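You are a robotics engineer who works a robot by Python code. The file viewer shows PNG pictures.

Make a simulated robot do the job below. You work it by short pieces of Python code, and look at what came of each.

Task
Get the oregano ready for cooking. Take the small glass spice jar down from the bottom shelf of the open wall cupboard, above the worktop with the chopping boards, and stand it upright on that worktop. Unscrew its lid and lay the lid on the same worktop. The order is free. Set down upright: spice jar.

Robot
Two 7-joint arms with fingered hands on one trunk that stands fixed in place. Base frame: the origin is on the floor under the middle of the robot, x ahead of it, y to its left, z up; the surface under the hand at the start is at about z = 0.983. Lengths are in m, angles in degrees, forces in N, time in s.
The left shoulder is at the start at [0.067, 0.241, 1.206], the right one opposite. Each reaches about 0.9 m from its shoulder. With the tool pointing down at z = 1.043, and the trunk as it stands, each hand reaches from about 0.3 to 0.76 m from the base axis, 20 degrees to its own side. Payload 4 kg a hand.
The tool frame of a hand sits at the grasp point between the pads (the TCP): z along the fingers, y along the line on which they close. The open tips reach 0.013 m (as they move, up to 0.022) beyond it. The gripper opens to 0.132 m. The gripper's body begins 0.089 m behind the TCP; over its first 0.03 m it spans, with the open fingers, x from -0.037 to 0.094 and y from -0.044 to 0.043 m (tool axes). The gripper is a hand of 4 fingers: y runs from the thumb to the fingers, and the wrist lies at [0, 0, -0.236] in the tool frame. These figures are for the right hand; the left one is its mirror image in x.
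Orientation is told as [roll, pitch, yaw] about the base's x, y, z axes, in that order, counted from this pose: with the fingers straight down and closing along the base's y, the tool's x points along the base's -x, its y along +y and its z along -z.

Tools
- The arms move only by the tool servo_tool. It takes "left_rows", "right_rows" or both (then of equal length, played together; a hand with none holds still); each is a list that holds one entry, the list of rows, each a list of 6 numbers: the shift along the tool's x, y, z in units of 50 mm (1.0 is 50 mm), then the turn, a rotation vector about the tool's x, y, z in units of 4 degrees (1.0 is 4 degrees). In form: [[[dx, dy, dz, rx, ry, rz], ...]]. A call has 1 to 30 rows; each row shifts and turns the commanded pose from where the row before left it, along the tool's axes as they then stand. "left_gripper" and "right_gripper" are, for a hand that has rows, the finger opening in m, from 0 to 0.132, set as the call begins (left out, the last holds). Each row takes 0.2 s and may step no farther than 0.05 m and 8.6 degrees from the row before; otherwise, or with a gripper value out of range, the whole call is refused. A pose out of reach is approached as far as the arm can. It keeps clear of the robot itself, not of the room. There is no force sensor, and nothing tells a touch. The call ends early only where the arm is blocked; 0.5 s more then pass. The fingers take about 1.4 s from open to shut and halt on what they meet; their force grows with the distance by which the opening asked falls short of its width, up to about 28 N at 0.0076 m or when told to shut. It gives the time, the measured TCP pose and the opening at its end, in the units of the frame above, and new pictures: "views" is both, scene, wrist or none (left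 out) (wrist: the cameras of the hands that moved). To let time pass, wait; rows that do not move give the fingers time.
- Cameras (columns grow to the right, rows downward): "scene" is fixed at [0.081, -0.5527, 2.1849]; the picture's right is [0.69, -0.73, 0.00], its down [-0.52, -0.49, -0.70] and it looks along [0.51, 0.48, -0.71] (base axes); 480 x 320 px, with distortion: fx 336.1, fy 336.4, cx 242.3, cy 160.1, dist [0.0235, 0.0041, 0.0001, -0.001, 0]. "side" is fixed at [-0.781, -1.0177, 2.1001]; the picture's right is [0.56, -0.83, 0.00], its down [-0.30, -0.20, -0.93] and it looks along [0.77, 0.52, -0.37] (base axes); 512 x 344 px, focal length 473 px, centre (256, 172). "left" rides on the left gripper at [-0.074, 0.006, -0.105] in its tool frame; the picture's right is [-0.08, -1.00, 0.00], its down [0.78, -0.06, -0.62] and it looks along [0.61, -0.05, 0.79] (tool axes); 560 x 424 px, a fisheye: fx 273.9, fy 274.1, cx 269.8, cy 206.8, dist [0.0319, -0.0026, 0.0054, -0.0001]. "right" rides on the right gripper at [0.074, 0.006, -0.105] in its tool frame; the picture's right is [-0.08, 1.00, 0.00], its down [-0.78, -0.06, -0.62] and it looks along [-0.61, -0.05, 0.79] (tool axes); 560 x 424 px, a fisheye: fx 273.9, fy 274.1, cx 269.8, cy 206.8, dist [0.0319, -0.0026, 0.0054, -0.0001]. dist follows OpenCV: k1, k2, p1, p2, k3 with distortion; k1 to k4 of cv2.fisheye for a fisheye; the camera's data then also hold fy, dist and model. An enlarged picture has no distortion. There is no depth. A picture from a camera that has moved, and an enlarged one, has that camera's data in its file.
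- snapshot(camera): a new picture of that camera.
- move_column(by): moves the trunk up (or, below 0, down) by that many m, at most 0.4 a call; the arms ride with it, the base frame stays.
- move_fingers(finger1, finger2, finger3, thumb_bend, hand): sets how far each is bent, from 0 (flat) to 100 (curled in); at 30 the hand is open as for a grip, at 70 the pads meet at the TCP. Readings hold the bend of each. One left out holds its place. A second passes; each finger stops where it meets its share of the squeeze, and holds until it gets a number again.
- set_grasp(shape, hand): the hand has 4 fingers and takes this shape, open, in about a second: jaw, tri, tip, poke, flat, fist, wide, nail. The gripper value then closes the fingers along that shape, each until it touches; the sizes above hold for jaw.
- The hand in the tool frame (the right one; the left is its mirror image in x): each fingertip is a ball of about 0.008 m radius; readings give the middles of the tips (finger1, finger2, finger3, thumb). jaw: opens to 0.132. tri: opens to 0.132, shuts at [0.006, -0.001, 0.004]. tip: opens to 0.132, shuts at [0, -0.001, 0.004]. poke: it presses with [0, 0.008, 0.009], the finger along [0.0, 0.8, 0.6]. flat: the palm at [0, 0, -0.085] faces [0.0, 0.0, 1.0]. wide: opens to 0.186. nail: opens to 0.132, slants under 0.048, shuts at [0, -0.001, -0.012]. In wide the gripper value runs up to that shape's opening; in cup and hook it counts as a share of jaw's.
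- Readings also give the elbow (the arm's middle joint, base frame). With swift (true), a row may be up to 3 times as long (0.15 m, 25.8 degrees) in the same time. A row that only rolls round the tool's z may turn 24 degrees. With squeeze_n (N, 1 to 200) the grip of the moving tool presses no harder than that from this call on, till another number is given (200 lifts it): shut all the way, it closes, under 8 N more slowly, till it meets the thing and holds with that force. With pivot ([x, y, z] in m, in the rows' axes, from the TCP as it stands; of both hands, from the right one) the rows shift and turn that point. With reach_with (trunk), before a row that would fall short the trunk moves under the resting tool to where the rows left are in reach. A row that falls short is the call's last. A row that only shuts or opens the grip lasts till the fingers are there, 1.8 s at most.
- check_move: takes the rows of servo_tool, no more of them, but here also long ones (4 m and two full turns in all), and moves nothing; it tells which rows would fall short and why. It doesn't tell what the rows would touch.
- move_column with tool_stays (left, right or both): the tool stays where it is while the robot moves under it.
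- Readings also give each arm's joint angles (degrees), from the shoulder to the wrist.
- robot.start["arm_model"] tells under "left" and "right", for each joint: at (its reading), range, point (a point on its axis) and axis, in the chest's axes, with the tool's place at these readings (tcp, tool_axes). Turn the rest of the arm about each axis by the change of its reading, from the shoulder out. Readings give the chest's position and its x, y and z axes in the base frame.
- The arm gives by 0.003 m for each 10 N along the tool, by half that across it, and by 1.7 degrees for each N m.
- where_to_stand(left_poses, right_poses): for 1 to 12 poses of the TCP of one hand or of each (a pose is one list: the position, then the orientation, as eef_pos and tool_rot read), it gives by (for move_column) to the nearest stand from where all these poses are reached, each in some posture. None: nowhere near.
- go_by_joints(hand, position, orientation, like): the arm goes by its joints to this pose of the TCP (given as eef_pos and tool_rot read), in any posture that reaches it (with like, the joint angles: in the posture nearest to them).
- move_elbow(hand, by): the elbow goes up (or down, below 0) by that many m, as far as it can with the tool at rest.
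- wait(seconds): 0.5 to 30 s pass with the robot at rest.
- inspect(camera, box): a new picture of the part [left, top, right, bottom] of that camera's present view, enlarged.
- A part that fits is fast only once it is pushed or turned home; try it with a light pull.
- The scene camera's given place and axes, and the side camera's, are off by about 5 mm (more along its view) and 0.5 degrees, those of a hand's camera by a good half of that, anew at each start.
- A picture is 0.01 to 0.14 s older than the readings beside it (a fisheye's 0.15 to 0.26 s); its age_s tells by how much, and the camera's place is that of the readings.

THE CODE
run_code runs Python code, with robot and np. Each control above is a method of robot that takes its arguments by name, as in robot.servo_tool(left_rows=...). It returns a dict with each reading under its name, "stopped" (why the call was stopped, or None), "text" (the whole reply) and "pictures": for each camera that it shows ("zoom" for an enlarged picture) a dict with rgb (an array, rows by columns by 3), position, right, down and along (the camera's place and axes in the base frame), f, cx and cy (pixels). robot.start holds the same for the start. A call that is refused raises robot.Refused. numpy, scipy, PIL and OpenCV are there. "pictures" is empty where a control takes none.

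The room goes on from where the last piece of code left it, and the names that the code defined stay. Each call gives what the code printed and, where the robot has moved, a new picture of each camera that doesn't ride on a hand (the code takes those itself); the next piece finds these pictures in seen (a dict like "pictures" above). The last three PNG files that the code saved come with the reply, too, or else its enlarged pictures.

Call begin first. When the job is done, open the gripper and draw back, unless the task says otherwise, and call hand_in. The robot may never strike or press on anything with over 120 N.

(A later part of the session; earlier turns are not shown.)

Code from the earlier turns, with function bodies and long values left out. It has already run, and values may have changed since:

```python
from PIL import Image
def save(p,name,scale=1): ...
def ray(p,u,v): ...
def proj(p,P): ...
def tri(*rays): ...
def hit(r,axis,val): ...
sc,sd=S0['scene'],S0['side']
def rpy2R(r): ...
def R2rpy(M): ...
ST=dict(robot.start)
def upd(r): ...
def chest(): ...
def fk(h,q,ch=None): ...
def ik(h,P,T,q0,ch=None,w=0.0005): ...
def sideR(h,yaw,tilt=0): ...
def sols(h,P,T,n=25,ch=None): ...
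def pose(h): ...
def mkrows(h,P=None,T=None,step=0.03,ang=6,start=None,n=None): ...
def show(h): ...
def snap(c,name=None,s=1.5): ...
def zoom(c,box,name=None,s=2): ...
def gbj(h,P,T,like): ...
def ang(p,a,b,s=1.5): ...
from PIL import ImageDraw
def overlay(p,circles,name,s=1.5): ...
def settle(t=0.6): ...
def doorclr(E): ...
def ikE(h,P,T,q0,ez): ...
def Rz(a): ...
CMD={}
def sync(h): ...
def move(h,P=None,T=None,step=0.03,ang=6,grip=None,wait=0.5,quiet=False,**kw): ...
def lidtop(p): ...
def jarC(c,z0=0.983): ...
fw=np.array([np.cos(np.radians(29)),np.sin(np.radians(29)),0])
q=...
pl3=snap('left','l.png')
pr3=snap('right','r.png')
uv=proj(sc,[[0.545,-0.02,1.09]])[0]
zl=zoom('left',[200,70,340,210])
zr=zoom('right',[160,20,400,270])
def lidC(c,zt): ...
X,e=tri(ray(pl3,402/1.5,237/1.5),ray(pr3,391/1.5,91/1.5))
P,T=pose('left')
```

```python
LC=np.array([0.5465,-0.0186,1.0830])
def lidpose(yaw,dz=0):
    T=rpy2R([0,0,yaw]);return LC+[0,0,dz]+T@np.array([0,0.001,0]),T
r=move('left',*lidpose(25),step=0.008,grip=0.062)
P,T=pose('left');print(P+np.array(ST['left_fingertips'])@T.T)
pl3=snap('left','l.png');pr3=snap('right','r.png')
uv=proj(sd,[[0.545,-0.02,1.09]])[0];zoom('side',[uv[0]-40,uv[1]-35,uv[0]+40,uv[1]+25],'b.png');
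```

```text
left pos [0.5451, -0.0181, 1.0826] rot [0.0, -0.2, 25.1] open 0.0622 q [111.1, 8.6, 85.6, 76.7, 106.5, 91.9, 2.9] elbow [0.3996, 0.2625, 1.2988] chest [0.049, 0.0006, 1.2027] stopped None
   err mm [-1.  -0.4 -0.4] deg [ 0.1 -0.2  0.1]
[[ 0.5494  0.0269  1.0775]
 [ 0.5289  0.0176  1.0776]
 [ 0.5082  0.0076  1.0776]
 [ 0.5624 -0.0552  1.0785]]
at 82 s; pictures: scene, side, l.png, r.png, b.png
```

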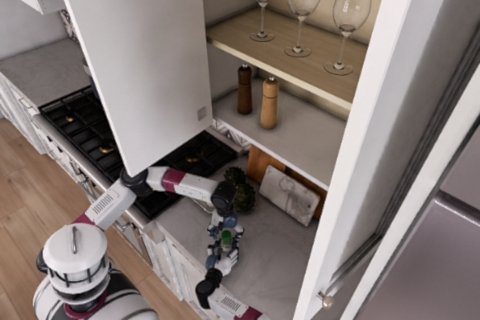

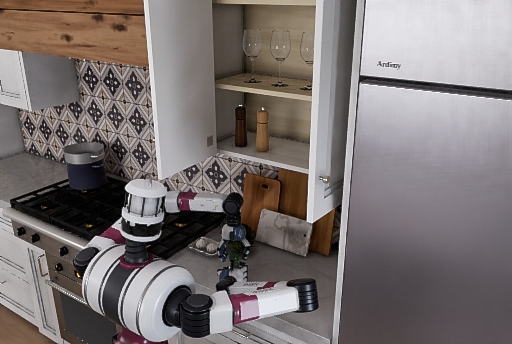

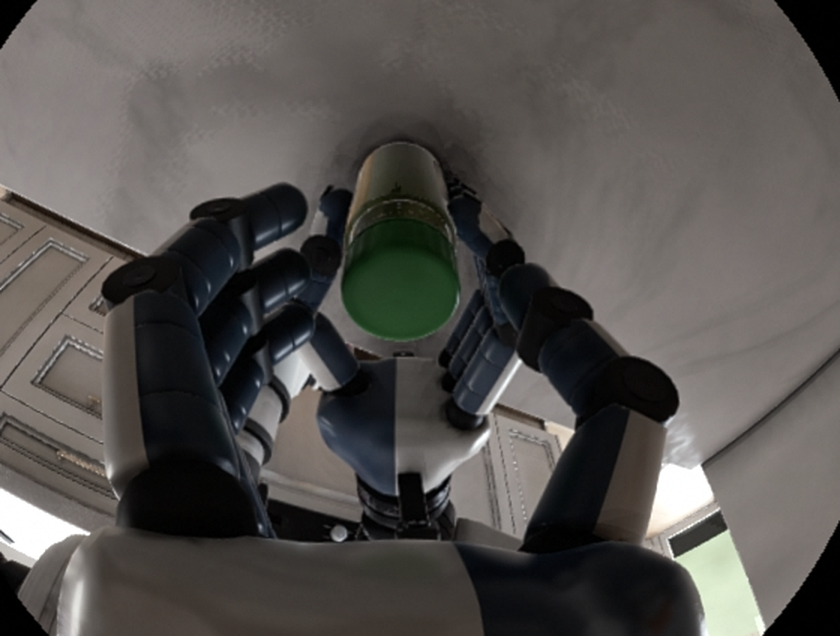

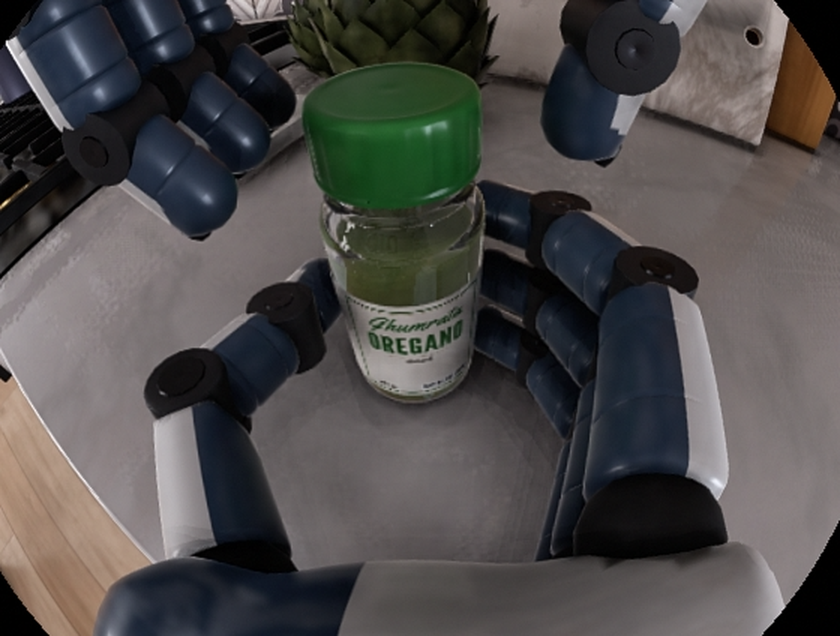

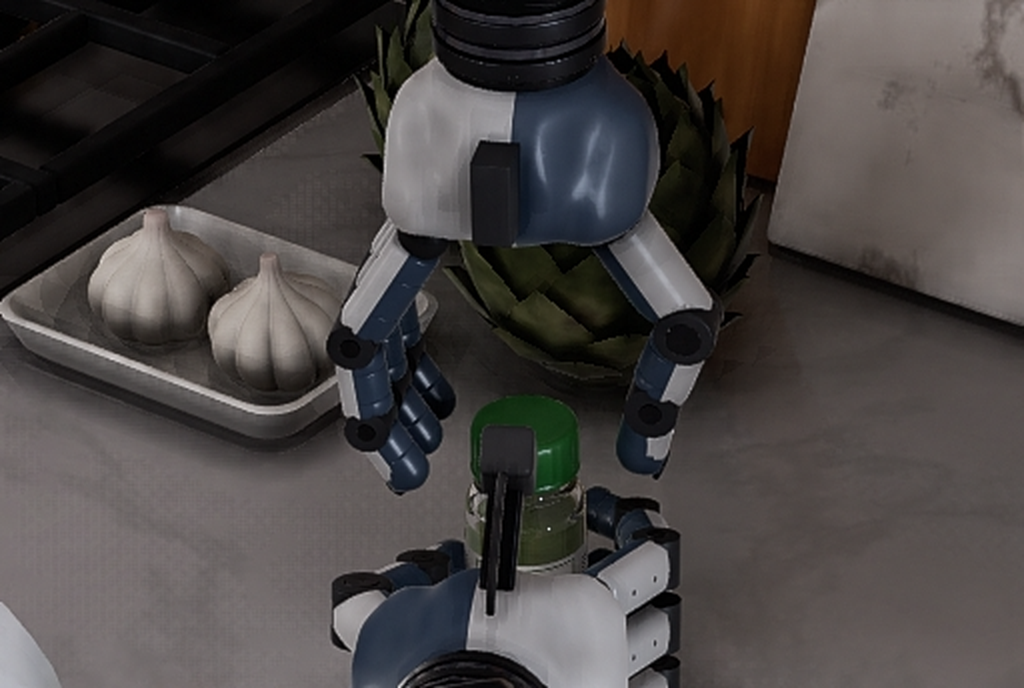

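```python
P,T=pose('left');tp=P+np.array(ST['left_fingertips'])@T.T
zr=zoom('right',[90,10,440,200]);zl=zoom('left',[150,100,390,260])
def ball(p,c,r):
    d=np.array(c)-p['position'];d/=np.linalg.norm(d);a=np.cross(d,[0,0,1]);a/=np.linalg.norm(a);b=np.cross(d,a)
    t=np.linspace(0,2*np.pi,40);return c+r*(np.outer(np.cos(t),a)+np.outer(np.sin(t),b))
for p,nm in((zr,'a.png'),(zl,'b.png')):
    overlay(p,lidC([0.5455,-0.0188],1.088),nm,1.8);im=Image.open(nm);d=ImageDraw.Draw(im)
    for c in tp:d.line([tuple(x) for x in (proj(p,ball(p,c,0.008))+0.5)*1.8],fill=(255,255,0))
    im.save(nm)
```

```text
at 82 s; pictures: a.png, b.png
```

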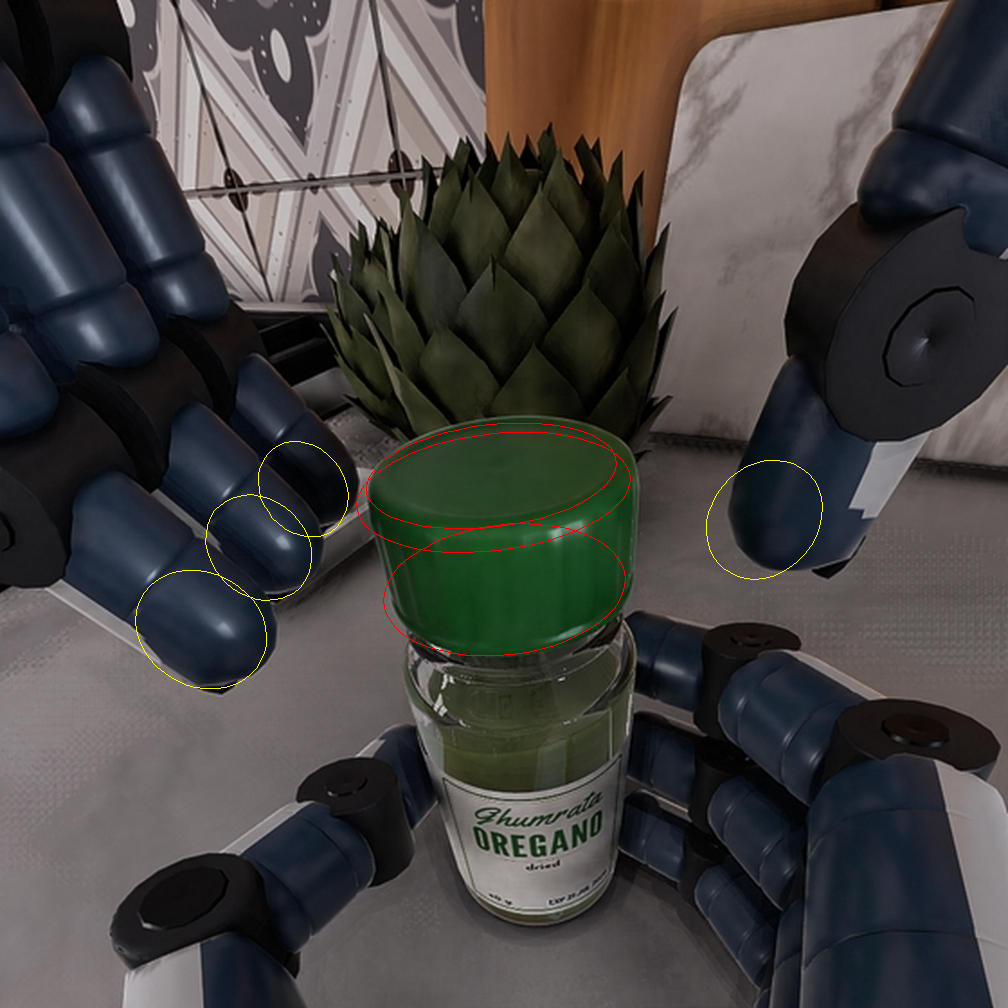

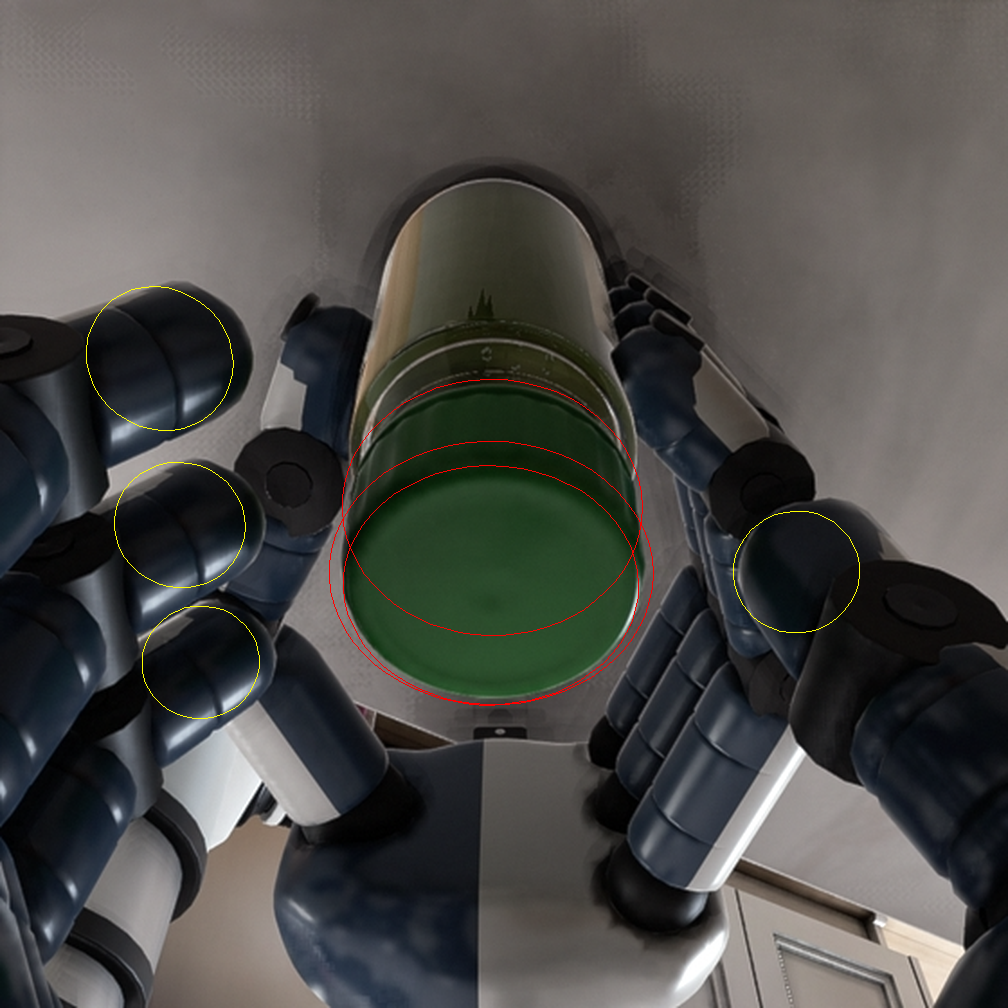

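```python
LC=np.array([0.5462,-0.0175,1.0832])
r=move('left',*lidpose(-22),ang=6,grip=0.054)
r=upd(robot.servo_tool(left_rows=[[[0]*6]],left_gripper=0.0,squeeze_n=6));settle(0.8)
print(ST['left_opening'],ST['left_fingertips'])
r=upd(robot.servo_tool(left_rows=[[[0]*6]],left_gripper=0.0,squeeze_n=200));settle(0.8)
print(ST['left_opening'],ST['left_fingertips']);show('left');show('right')
snap('left','l.png');snap('right','r.png')
uv=proj(sc,[[0.54,-0.02,1.09]])[0];SB=[uv[0]-40,uv[1]-30,uv[0]+40,uv[1]+30];zoom('scene',SB,'b.png');
```

```text
left pos [0.5473, -0.0178, 1.0847] rot [-0.1, -0.2, -22.2] open 0.0541 q [108.4, 9.0, 89.5, 76.8, 103.2, 94.6, -43.8] elbow [0.4044, 0.262, 1.2866] chest [0.0486, -0.0, 1.2043] stopped None
   err mm [ 0.7 -1.2  1.5] deg [-0.2 -0.1 -0.2]
0.0288 [[-0.0236, 0.0068, 0.0062], [-0.0002, 0.0249, 0.0055], [0.0224, 0.0135, 0.0049], [0.0001, -0.0302, 0.0029]]
0.0245 [[-0.0229, 0.0019, 0.0038], [-0.0004, 0.0237, 0.0045], [0.0225, 0.0111, 0.0053], [-0.0003, -0.0268, 0.0028]]
left pos [0.5468, -0.0172, 1.0834] rot [0.0, -0.2, -22.2] open 0.0245 q [108.4, 9.0, 89.4, 76.9, 103.1, 94.6, -43.9] elbow [0.4044, 0.262, 1.2866] chest [0.0487, -0.0, 1.2043] stopped None
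right pos [0.5457, -0.0187, 1.0242] rot [-0.2, 77.1, -150.3] open 0.0372 q [92.3, 38.8, 65.8, 132.6, -12.5, 64.7, 13.4] elbow [0.3526, -0.4367, 1.1801] chest [0.0487, -0.0, 1.2043] stopped None
at 88 s; pictures: scene, side, l.png, r.png, b.png
```

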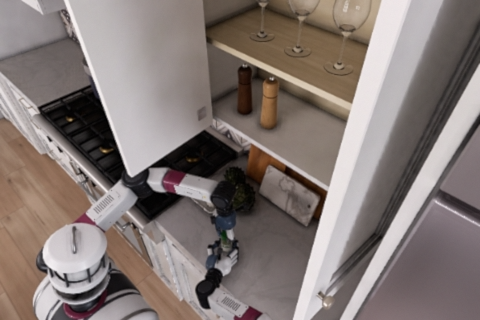

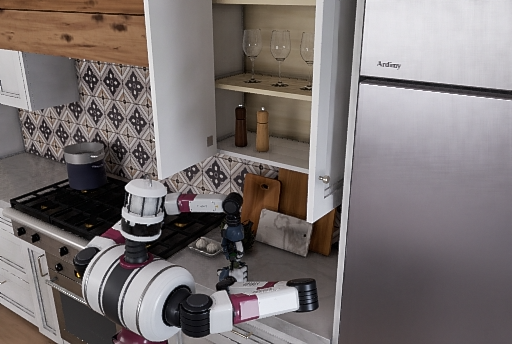

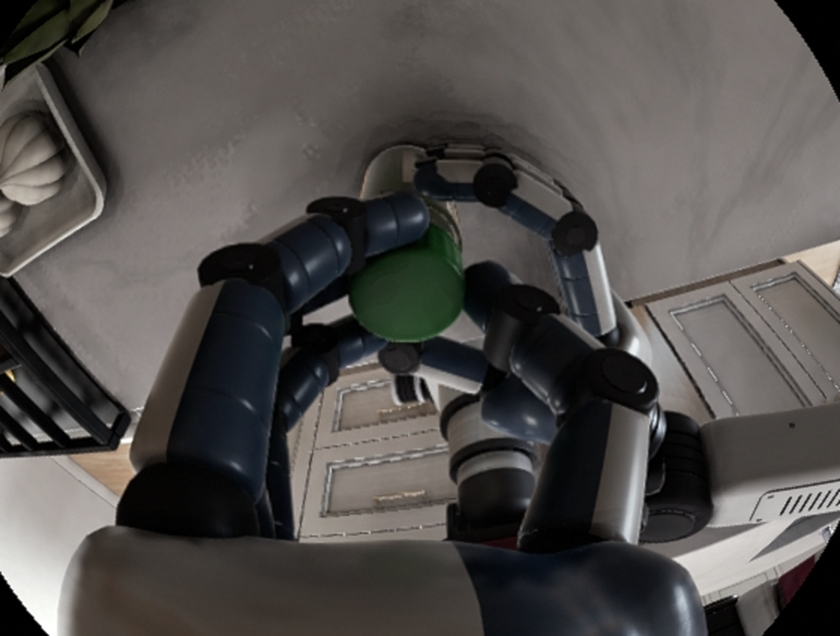

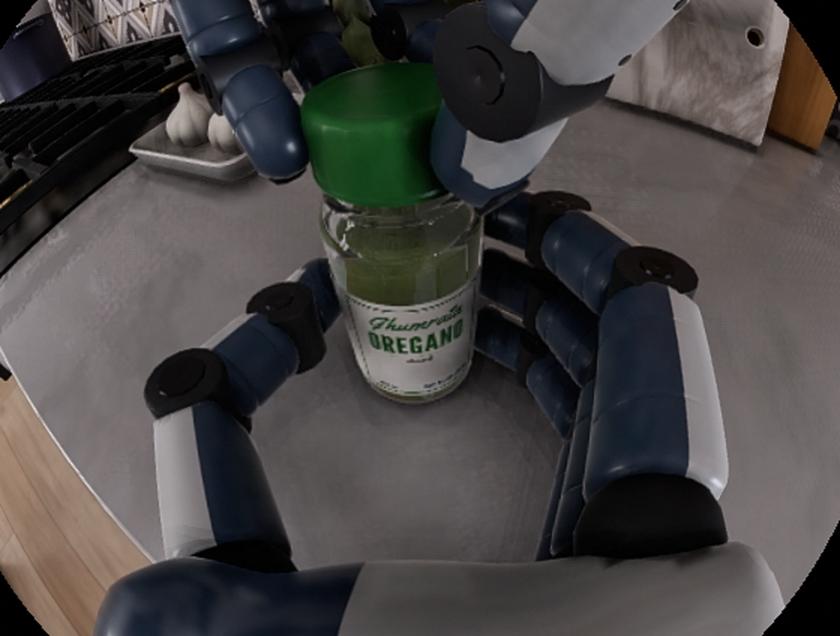

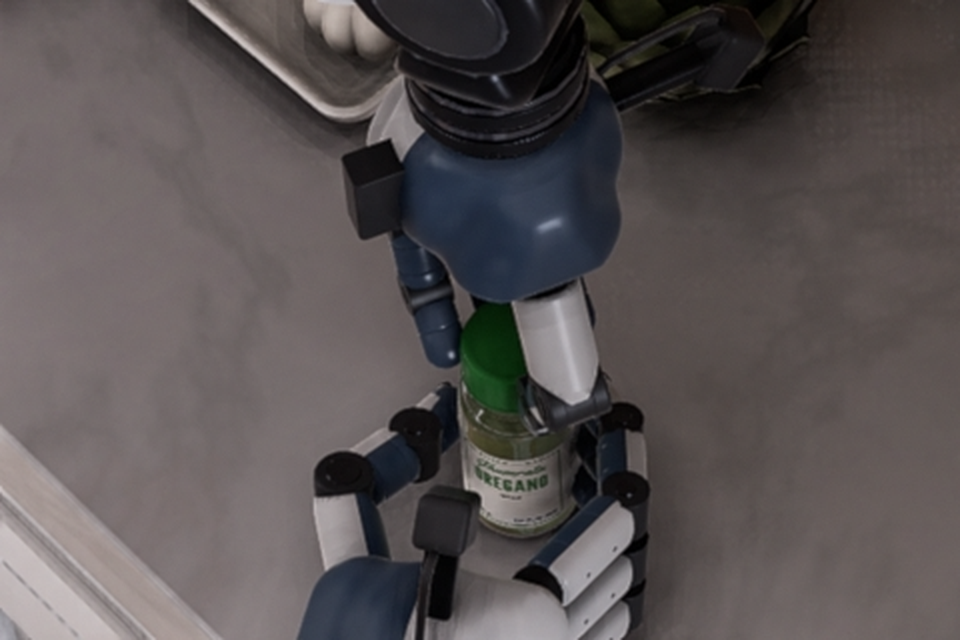

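```python
def grip(h,g,sq=None,t=0.6):
    a={h+'_rows':[[[0]*6]],h+'_gripper':g}
    if sq:a['squeeze_n']=sq
    upd(robot.servo_tool(**a));settle(t);print(h,'open',ST[h+'_opening'],ST[h+'_fingertips'])
grip('left',0.05)
LC=np.array([0.5447,-0.0172,1.0828])
r=move('left',*lidpose(-22))
grip('left',0,6);grip('left',0,200)
RB=[160,20,400,270]
zoom('right',RB,'a.png',1.2)
r=move('left',*lidpose(3),ang=2.5);show('right');print(ST['left_fingertips'],ST['right_fingertips'])
zoom('right',RB,'b.png',1.2);zoom('left',[170,80,370,260],'l.png',1.2);
```

```text
left open 0.05 [[-0.0228, 0.0333, 0.0051], [0.0004, 0.0328, 0.0054], [0.0226, 0.0329, 0.005], [-0.0001, -0.0344, 0.0036]]
left pos [0.5447, -0.0173, 1.0821] rot [-0.1, -0.2, -22.1] open 0.05 q [108.3, 9.2, 89.5, 77.4, 103.2, 94.5, -43.4] elbow [0.4034, 0.2681, 1.2826] chest [0.0486, -0.0, 1.2043] stopped None
   err mm [-0.4 -1.  -0.7] deg [-0.2 -0.1 -0.1]
left open 0.0248 [[-0.0226, 0.0098, 0.0058], [0.0002, 0.0249, 0.0059], [0.0231, 0.0098, 0.0062], [0.0001, -0.0301, 0.0036]]
left open 0.0236 [[-0.0229, 0.0098, 0.0046], [0.0004, 0.0242, 0.0053], [0.0226, 0.0067, 0.005], [-0.0004, -0.0271, 0.0035]]
left pos [0.5452, -0.0174, 1.0817] rot [0.3, -0.1, 2.5] open 0.0237 q [109.7, 8.8, 87.4, 77.0, 104.8, 93.5, -19.4] elbow [0.4035, 0.2657, 1.2918] chest [0.0488, -0.0, 1.2043] stopped None
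   err mm [ 0.6 -1.2 -1.1] deg [ 0.3 -0.1 -0.5]
right pos [0.546, -0.0185, 1.0242] rot [-0.3, 77.1, -150.2] open 0.0371 q [92.4, 38.9, 65.8, 132.6, -12.6, 64.2, 13.4] elbow [0.351, -0.4335, 1.1803] chest [0.0488, -0.0, 1.2043] stopped None
[[-0.0233, 0.0084, 0.0057], [0.0004, 0.0242, 0.0053], [0.0221, 0.0074, 0.0035], [0.0009, -0.0266, 0.0032]] [[0.0232, 0.0234, 0.0046], [0.0, 0.0262, 0.0046], [-0.0231, 0.0254, 0.005], [-0.0001, -0.0274, 0.0035]]
at 97 s; pictures: scene, side, a.png, b.png, l.png
```

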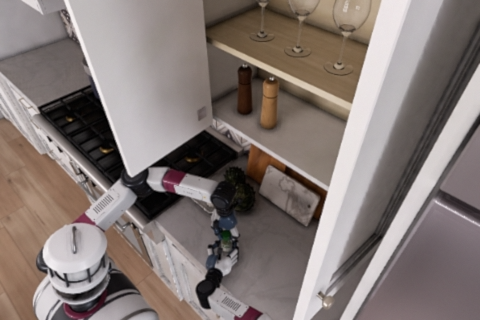

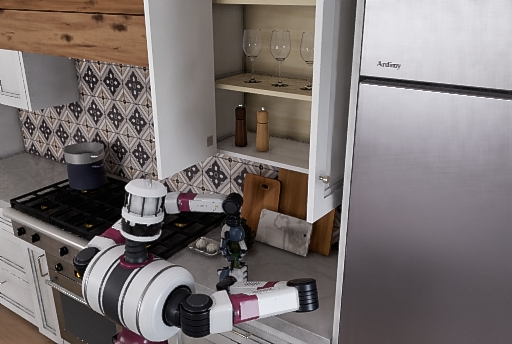

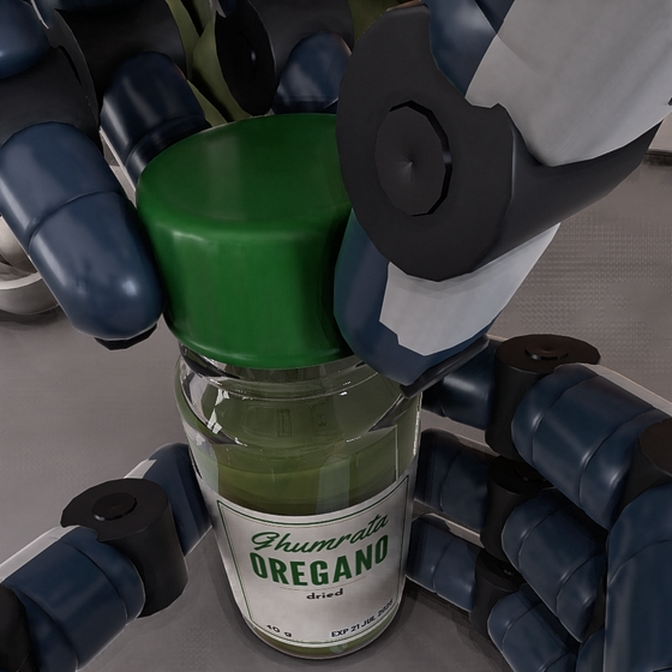

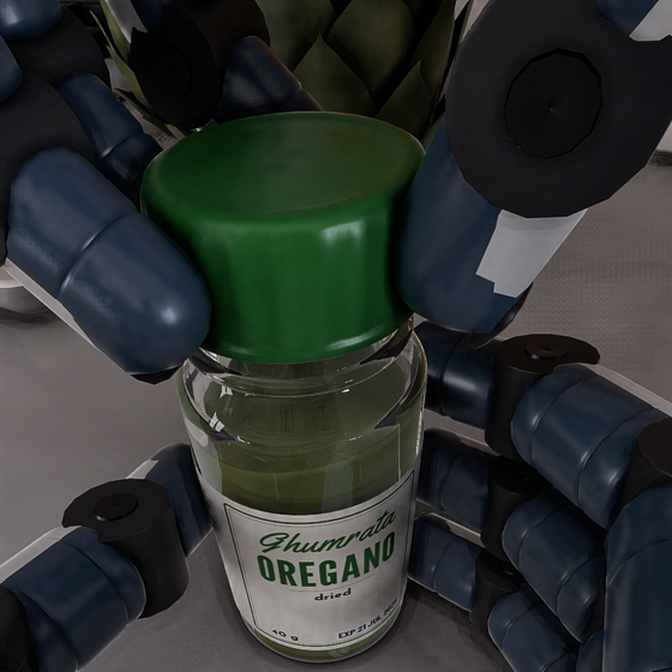

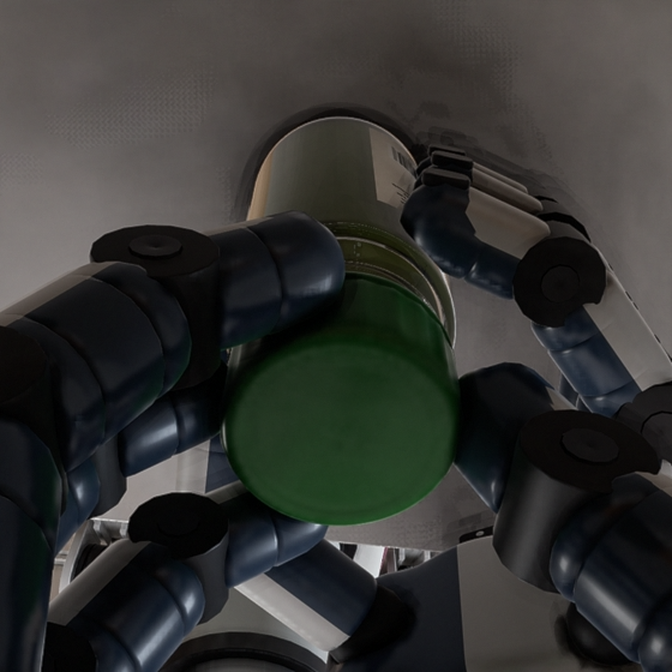

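```python
r=move('left',*lidpose(70,0.0008),ang=4);show('right');print(ST['left_fingertips'],ST['right_fingertips'])
zoom('right',RB,'a.png',1.2);zoom('left',[170,80,370,260],'l.png',1.2)
grip('left',0.05)
zs1=zoom('right',[160,30,400,280],'b.png',1.5);
```

```text
left pos [0.5436, -0.018, 1.0827] rot [-0.3, -0.2, 69.6] open 0.0231 q [114.4, 8.8, 82.2, 77.8, 109.9, 89.8, 47.4] elbow [0.3975, 0.263, 1.3113] chest [0.0505, 0.0004, 1.1986] stopped None
   err mm [-0.2 -1.1 -0.9] deg [ 0.1 -0.4 -0.4]
right pos [0.5449, -0.02, 1.0228] rot [-0.2, 77.2, -150.4] open 0.0367 q [93.1, 38.9, 66.1, 133.3, -11.8, 65.1, 13.0] elbow [0.3559, -0.4343, 1.1784] chest [0.0505, 0.0004, 1.1986] stopped None
[[-0.0232, 0.0089, 0.005], [0.0004, 0.0242, 0.0053], [0.0227, 0.0064, 0.0054], [0.0009, -0.0266, 0.0032]] [[0.0233, 0.0225, 0.005], [0.0002, 0.0245, 0.0048], [-0.0228, 0.0251, 0.0032], [-0.0001, -0.028, 0.0031]]
left open 0.0512 [[-0.0235, 0.0332, 0.0048], [-0.0005, 0.0332, 0.0046], [0.0228, 0.0329, 0.0052], [-0.0004, -0.035, 0.0029]]
at 105 s; pictures: scene, side, a.png, l.png, b.png
```

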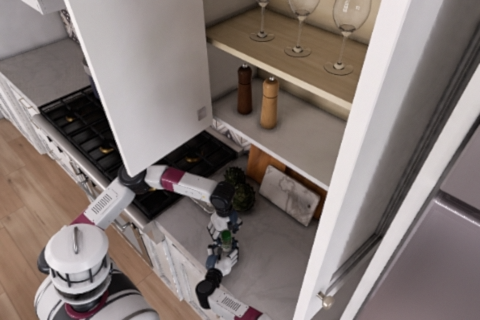

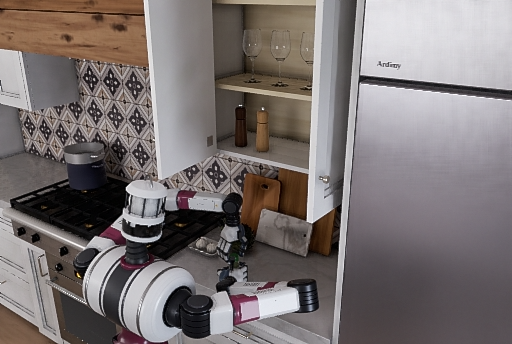

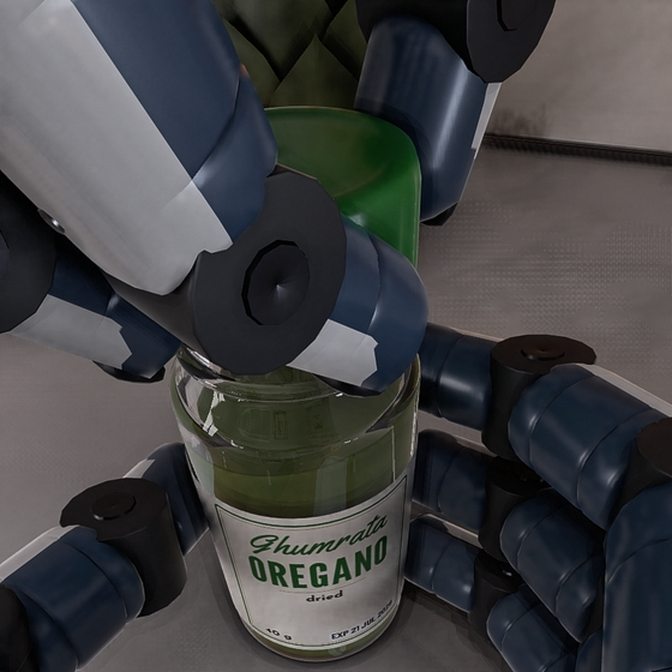

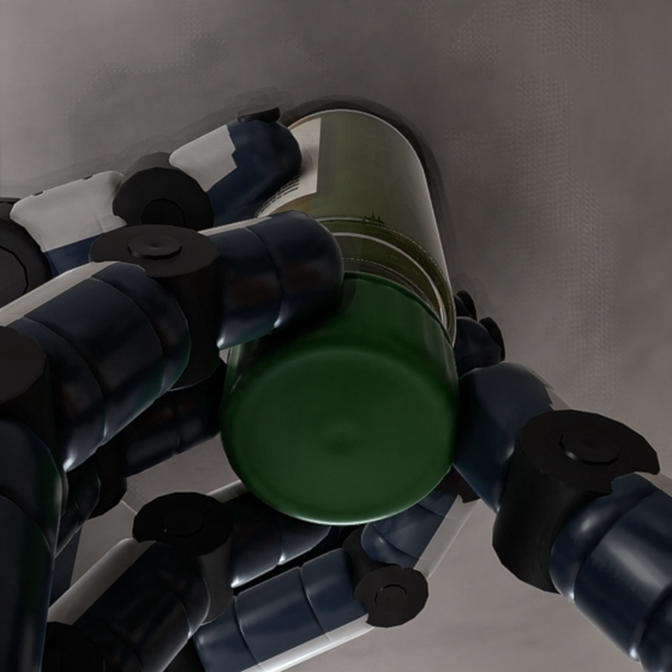

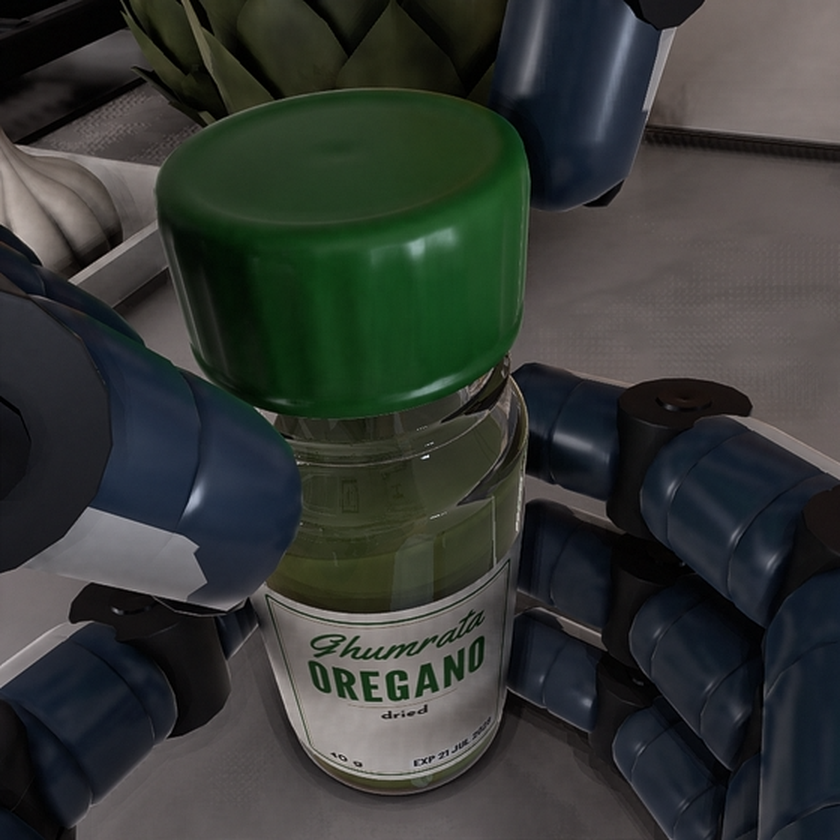

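```python
dz=0.001
def stroke(dz,rise=0.001):
    move('left',*lidpose(-22,dz),ang=8,quiet=True)
    grip('left',0,6);grip('left',0,15)
    move('left',*lidpose(25,dz+rise/2),ang=4,quiet=True)
    a=zoom('right',[160,30,400,280],'a.png',1.2)
    move('left',*lidpose(68,dz+rise),ang=4);show('right')
stroke(dz);dz+=0.001
zoom('left',[170,80,370,260],'l.png',1.2)
move('left',*lidpose(68,dz+0.002),step=0.001)
zoom('left',[170,80,370,260],'l2.png',1.2)
move('left',*lidpose(68,dz),step=0.001)
```

```text
left open 0.0259 [[-0.0229, 0.008, 0.0051], [0.0005, 0.0249, 0.0058], [0.0233, 0.0097, 0.0058], [0.0003, -0.0296, 0.0036]]
left open 0.0248 [[-0.0231, 0.007, 0.0053], [-0.0004, 0.0231, 0.0049], [0.0227, 0.009, 0.006], [0.0002, -0.0288, 0.003]]
left pos [0.5429, -0.0185, 1.0827] rot [-0.2, -0.1, 67.7] open 0.0252 q [115.4, 8.8, 81.2, 78.2, 110.8, 89.0, 45.4] elbow [0.3934, 0.2645, 1.3124] chest [0.0523, 0.0002, 1.198] stopped None
   err mm [-0.9 -1.7 -2.1] deg [ 0.  -0.2 -0.3]
right pos [0.5446, -0.0204, 1.0229] rot [-0.9, 77.1, -151.2] open 0.0366 q [93.3, 39.0, 66.2, 133.5, -11.7, 65.1, 13.0] elbow [0.3571, -0.4338, 1.1767] chest [0.0523, 0.0002, 1.198] stopped None
left pos [0.5431, -0.0175, 1.0836] rot [-0.1, -0.1, 67.7] open 0.0238 q [115.4, 8.8, 81.2, 77.9, 110.9, 89.1, 45.2] elbow [0.3945, 0.2645, 1.3138] chest [0.0525, 0.0002, 1.198] stopped None
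   err mm [-0.7 -0.7 -3.2] deg [ 0.1 -0.1 -0.3]
left pos [0.543, -0.0184, 1.0831] rot [-0.1, -0.1, 67.7] open 0.0241 q [115.3, 8.6, 81.2, 77.7, 110.9, 89.1, 45.2] elbow [0.3947, 0.2656, 1.3139] chest [0.0522, 0.0003, 1.198] stopped None
   err mm [-0.8 -1.6 -1.7] deg [ 0.1 -0.1 -0.3]
at 121 s; pictures: scene, side, a.png, l.png, l2.png
```

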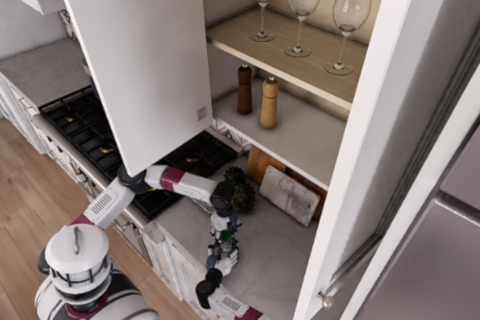

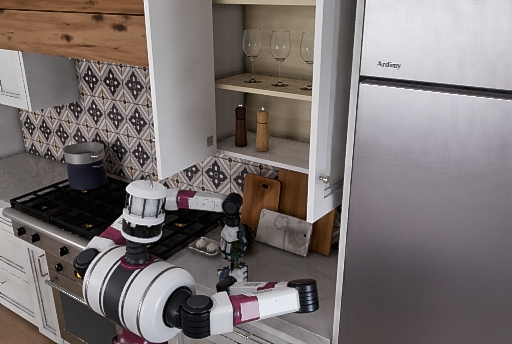

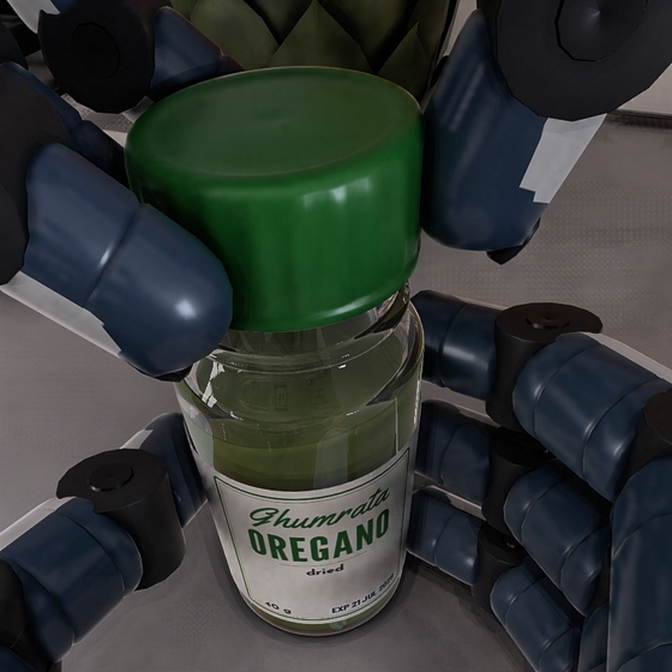

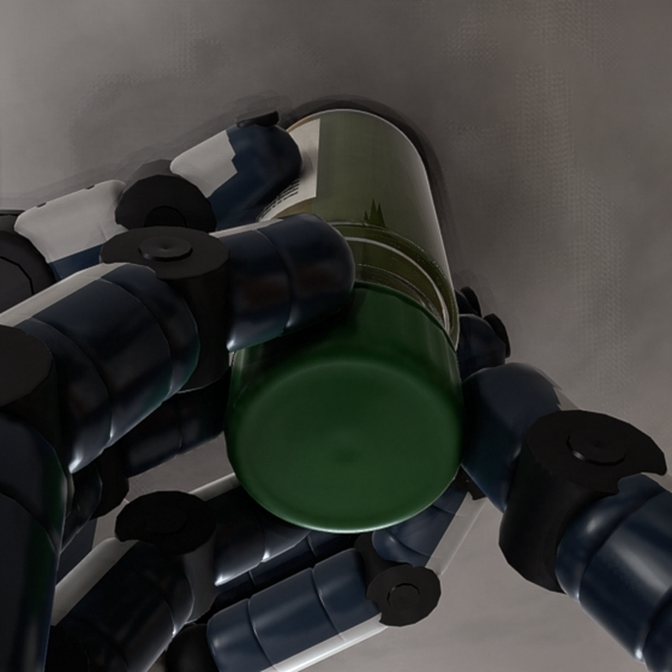

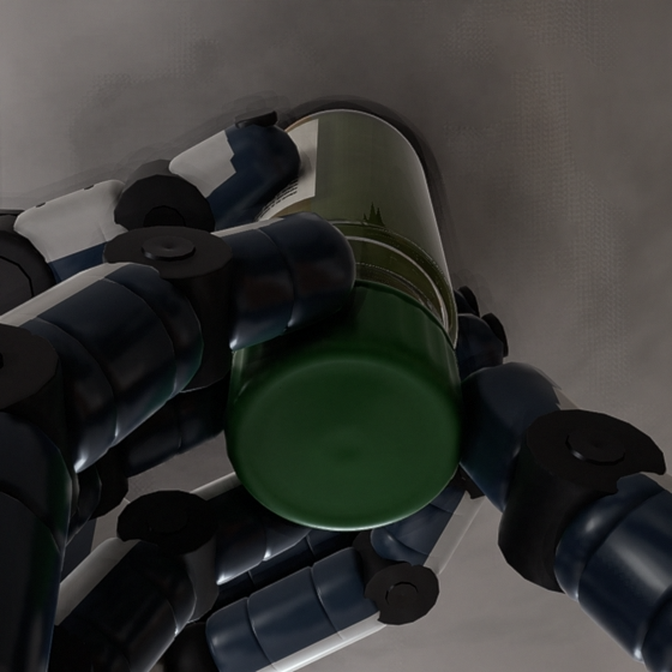

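```python
def pulltest(dz,h=0.003):
    a=zoom('left',[170,80,370,260]);z0=ST['left_eef_pos'][2];zr0=ST['right_eef_pos'][2]
    move('left',*lidpose(68,dz+h),step=0.001,quiet=True)
    b=zoom('left',[170,80,370,260]);print('pull: left rose',ST['left_eef_pos'][2]-z0,'right rose',ST['right_eef_pos'][2]-zr0)
    Image.fromarray(np.hstack([a['rgb'],b['rgb']])).save('l.png')
    zoom('right',[160,30,400,280],'b.png',1.2)
grip('left',0.05)
dz+=0.001
stroke(dz);dz+=0.001
pulltest(dz)
```

```text
left open 0.0509 [[-0.0231, 0.034, 0.0049], [-0.0008, 0.0334, 0.0043], [0.0231, 0.0326, 0.0051], [0.0, -0.0358, 0.0025]]
left open 0.0254 [[-0.0227, 0.0108, 0.0057], [-0.0004, 0.0247, 0.0053], [0.023, 0.0093, 0.0059], [0.0001, -0.03, 0.0036]]
left open 0.0241 [[-0.0227, 0.0086, 0.0056], [-0.0004, 0.0241, 0.0051], [0.0235, 0.0081, 0.005], [-0.0004, -0.0282, 0.0025]]
left pos [0.5428, -0.0169, 1.0843] rot [-0.3, -0.2, 67.8] open 0.0241 q [115.7, 8.8, 80.9, 78.1, 111.2, 88.8, 45.4] elbow [0.3955, 0.2653, 1.3138] chest [0.0523, 0.0001, 1.1985] stopped None
   err mm [-1.  -0.1 -2.5] deg [ 0.1 -0.4 -0.2]
right pos [0.5443, -0.0199, 1.0227] rot [-0.4, 77.2, -150.4] open 0.0364 q [93.3, 38.9, 66.1, 133.4, -11.7, 65.2, 13.0] elbow [0.3564, -0.4353, 1.1787] chest [0.0523, 0.0001, 1.1985] stopped None
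pull: left rose 0.0004999999999999449 right rose 0.00039999999999995595
at 138 s; pictures: scene, side, a.png, l.png, b.png
```

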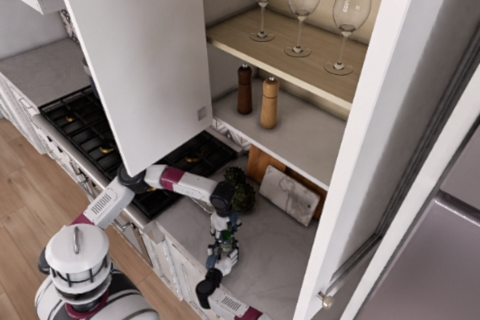

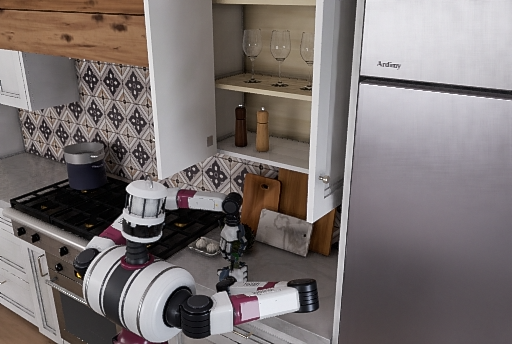

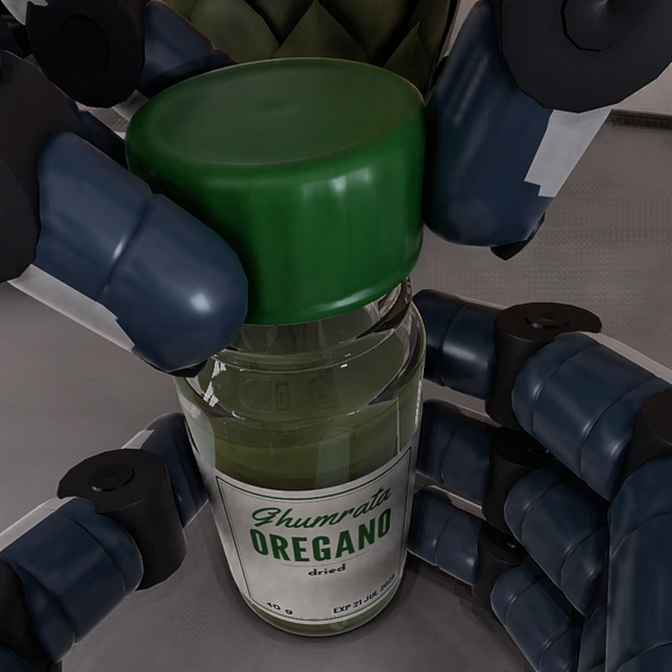

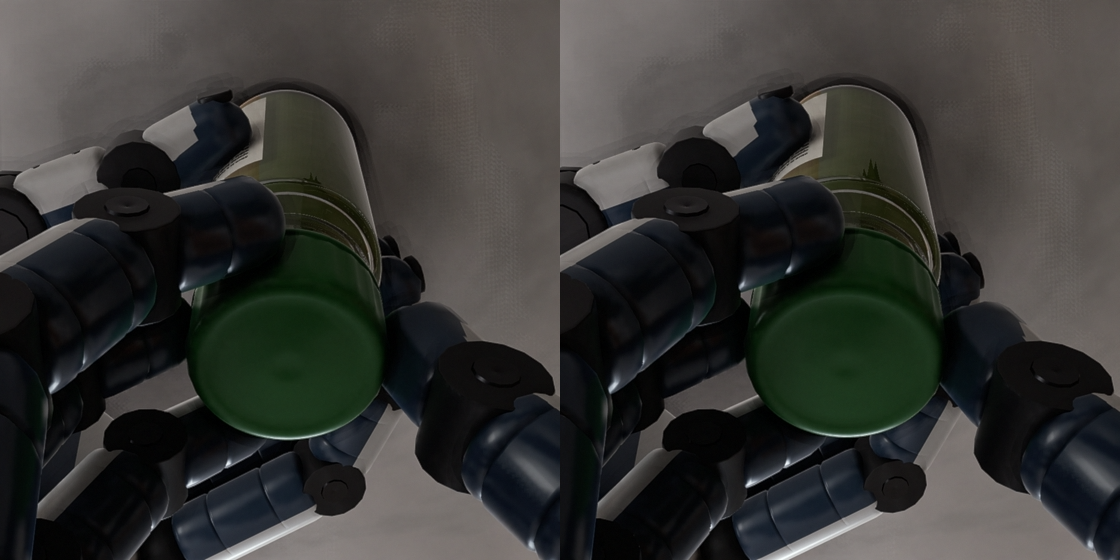

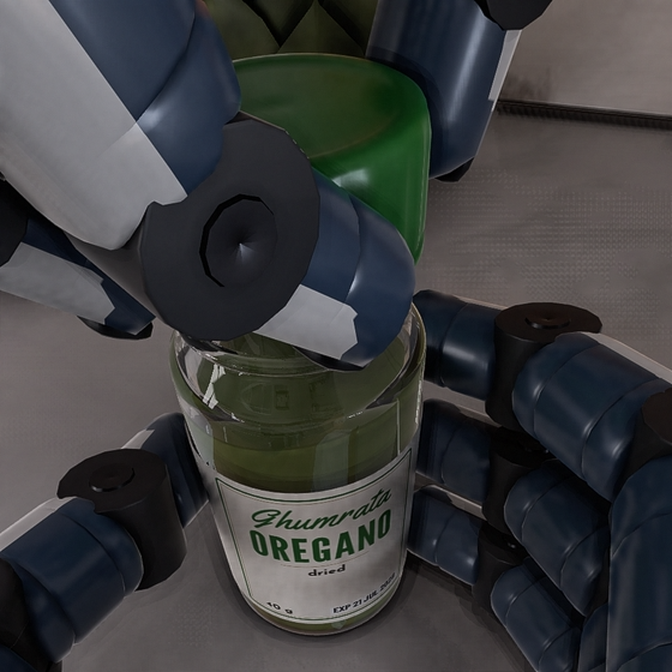

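```python
move('left',*lidpose(68,dz),step=0.001,quiet=True)
grip('left',0.05)
stroke(dz);dz+=0.001
pulltest(dz,0.004)
```

```text
left open 0.0503 [[-0.0222, 0.0336, 0.0047], [-0.0001, 0.0337, 0.005], [0.0233, 0.0329, 0.0046], [-0.0003, -0.0352, 0.0032]]
left open 0.0253 [[-0.0232, 0.0131, 0.0063], [-0.0004, 0.0265, 0.005], [0.0232, 0.0103, 0.0061], [0.0006, -0.0278, 0.0034]]
left open 0.025 [[-0.0226, 0.0128, 0.0052], [0.0003, 0.0249, 0.0056], [0.0231, 0.0089, 0.005], [-0.0004, -0.0261, 0.0031]]
left pos [0.5428, -0.0198, 1.0848] rot [-0.2, 0.0, 67.8] open 0.0255 q [113.2, 8.8, 82.6, 77.7, 109.2, 89.7, 45.5] elbow [0.3948, 0.2621, 1.31] chest [0.0492, 0.0003, 1.2044] stopped None
   err mm [-1. -3. -3.] deg [-0.1 -0.2 -0.2]
right pos [0.5442, -0.0175, 1.0237] rot [-0.4, 77.2, -150.6] open 0.0366 q [92.1, 38.7, 65.7, 132.5, -12.8, 64.8, 13.5] elbow [0.3546, -0.4318, 1.1822] chest [0.0492, 0.0003, 1.2044] stopped None
pull: left rose 0.0028999999999999027 right rose 0.0
at 156 s; pictures: scene, side, a.png, l.png, b.png
```

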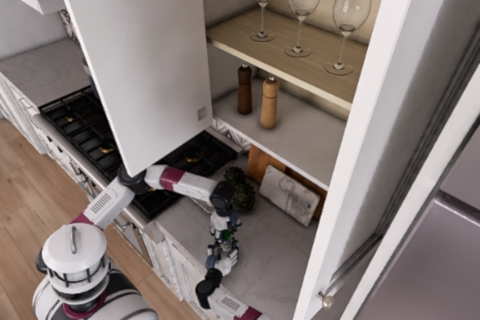

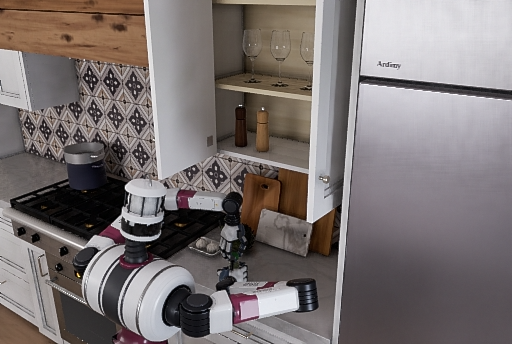

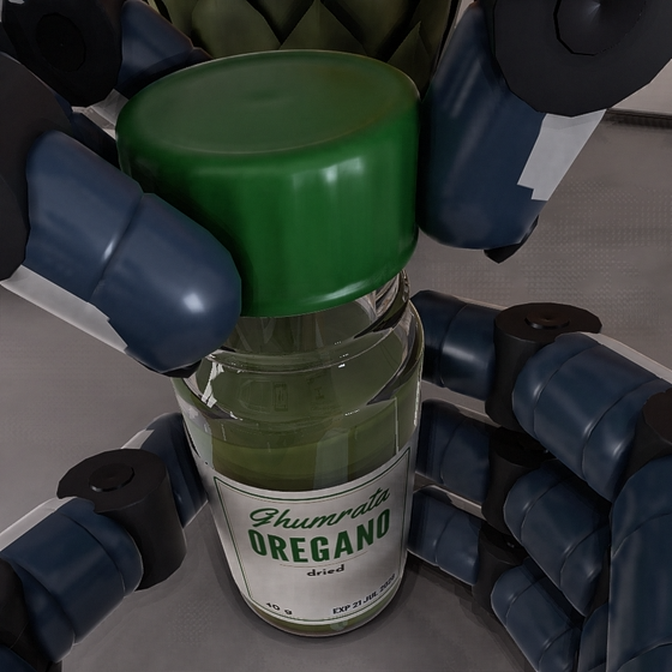

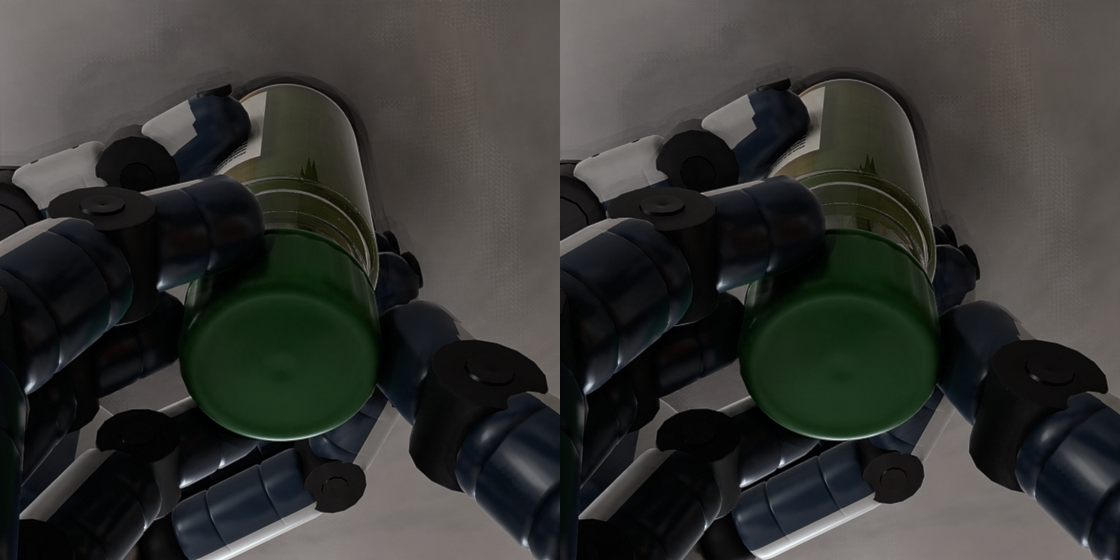

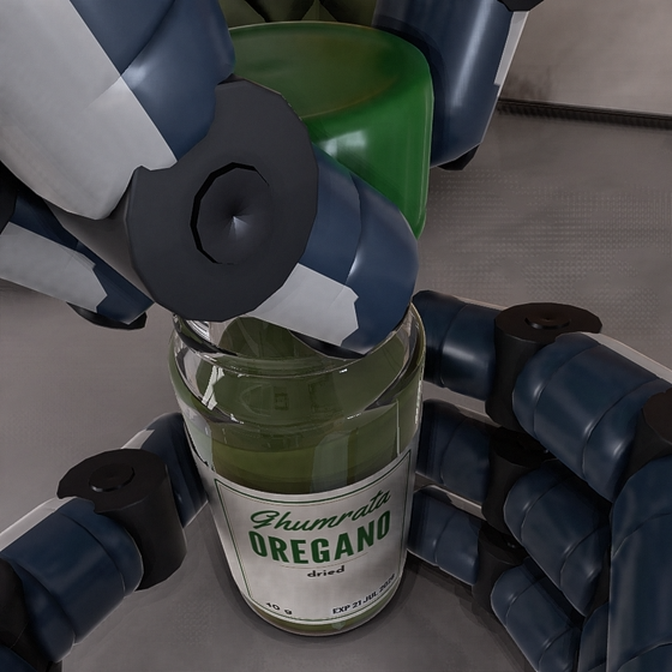

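```python
z0=ST['left_eef_pos'][2]
move('left',*lidpose(68,dz+0.009),step=0.001);show('right')
if ST['left_eef_pos'][2]-z0>0.003 and ST['right_eef_pos'][2]<1.0255:
    move('left',*lidpose(68,dz+0.032),step=0.003)
    move('left',*lidpose(40,dz+0.032),ang=4)
print(ST['left_opening'],ST['left_fingertips'])
zrl=zoom('right',[140,0,420,280],'b.png',1.5);zll=zoom('left',[170,60,370,260],'l.png',1.2)
zoom('scene',SB,'a.png');
```

```text
left pos [0.5422, -0.0194, 1.0914] rot [-0.2, 0.0, 67.8] open 0.0249 q [113.8, 8.8, 82.9, 77.5, 109.7, 90.3, 45.4] elbow [0.3944, 0.2625, 1.3154] chest [0.0491, 0.0003, 1.2044] stopped None
   err mm [-1.6 -2.6 -5.4] deg [-0.1 -0.2 -0.2]
right pos [0.544, -0.0176, 1.0237] rot [-0.5, 77.3, -150.6] open 0.0366 q [92.1, 38.7, 65.7, 132.6, -12.8, 64.8, 13.5] elbow [0.3546, -0.4318, 1.1822] chest [0.0491, 0.0003, 1.2044] stopped None
left pos [0.5424, -0.0191, 1.1159] rot [-0.2, 0.0, 67.8] open 0.0249 q [115.7, 8.2, 84.0, 75.5, 111.2, 92.5, 44.4] elbow [0.3871, 0.2614, 1.3271] chest [0.0491, 0.0003, 1.2044] stopped None
   err mm [-1.4 -2.3 -3.9] deg [-0.1 -0.2 -0.2]
left pos [0.5428, -0.0172, 1.1159] rot [-0.2, 0.0, 40.2] open 0.0247 q [114.2, 8.4, 86.2, 75.2, 109.4, 94.2, 17.1] elbow [0.3917, 0.262, 1.3197] chest [0.0491, 0.0003, 1.2044] stopped None
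   err mm [-1.3 -0.8 -3.9] deg [-0.2 -0.1  0.2]
0.0247 [[-0.0228, 0.013, 0.0046], [0.0003, 0.0249, 0.0056], [0.0231, 0.0089, 0.005], [-0.0002, -0.0257, 0.0026]]
at 163 s; pictures: scene, side, b.png, l.png, a.png
```

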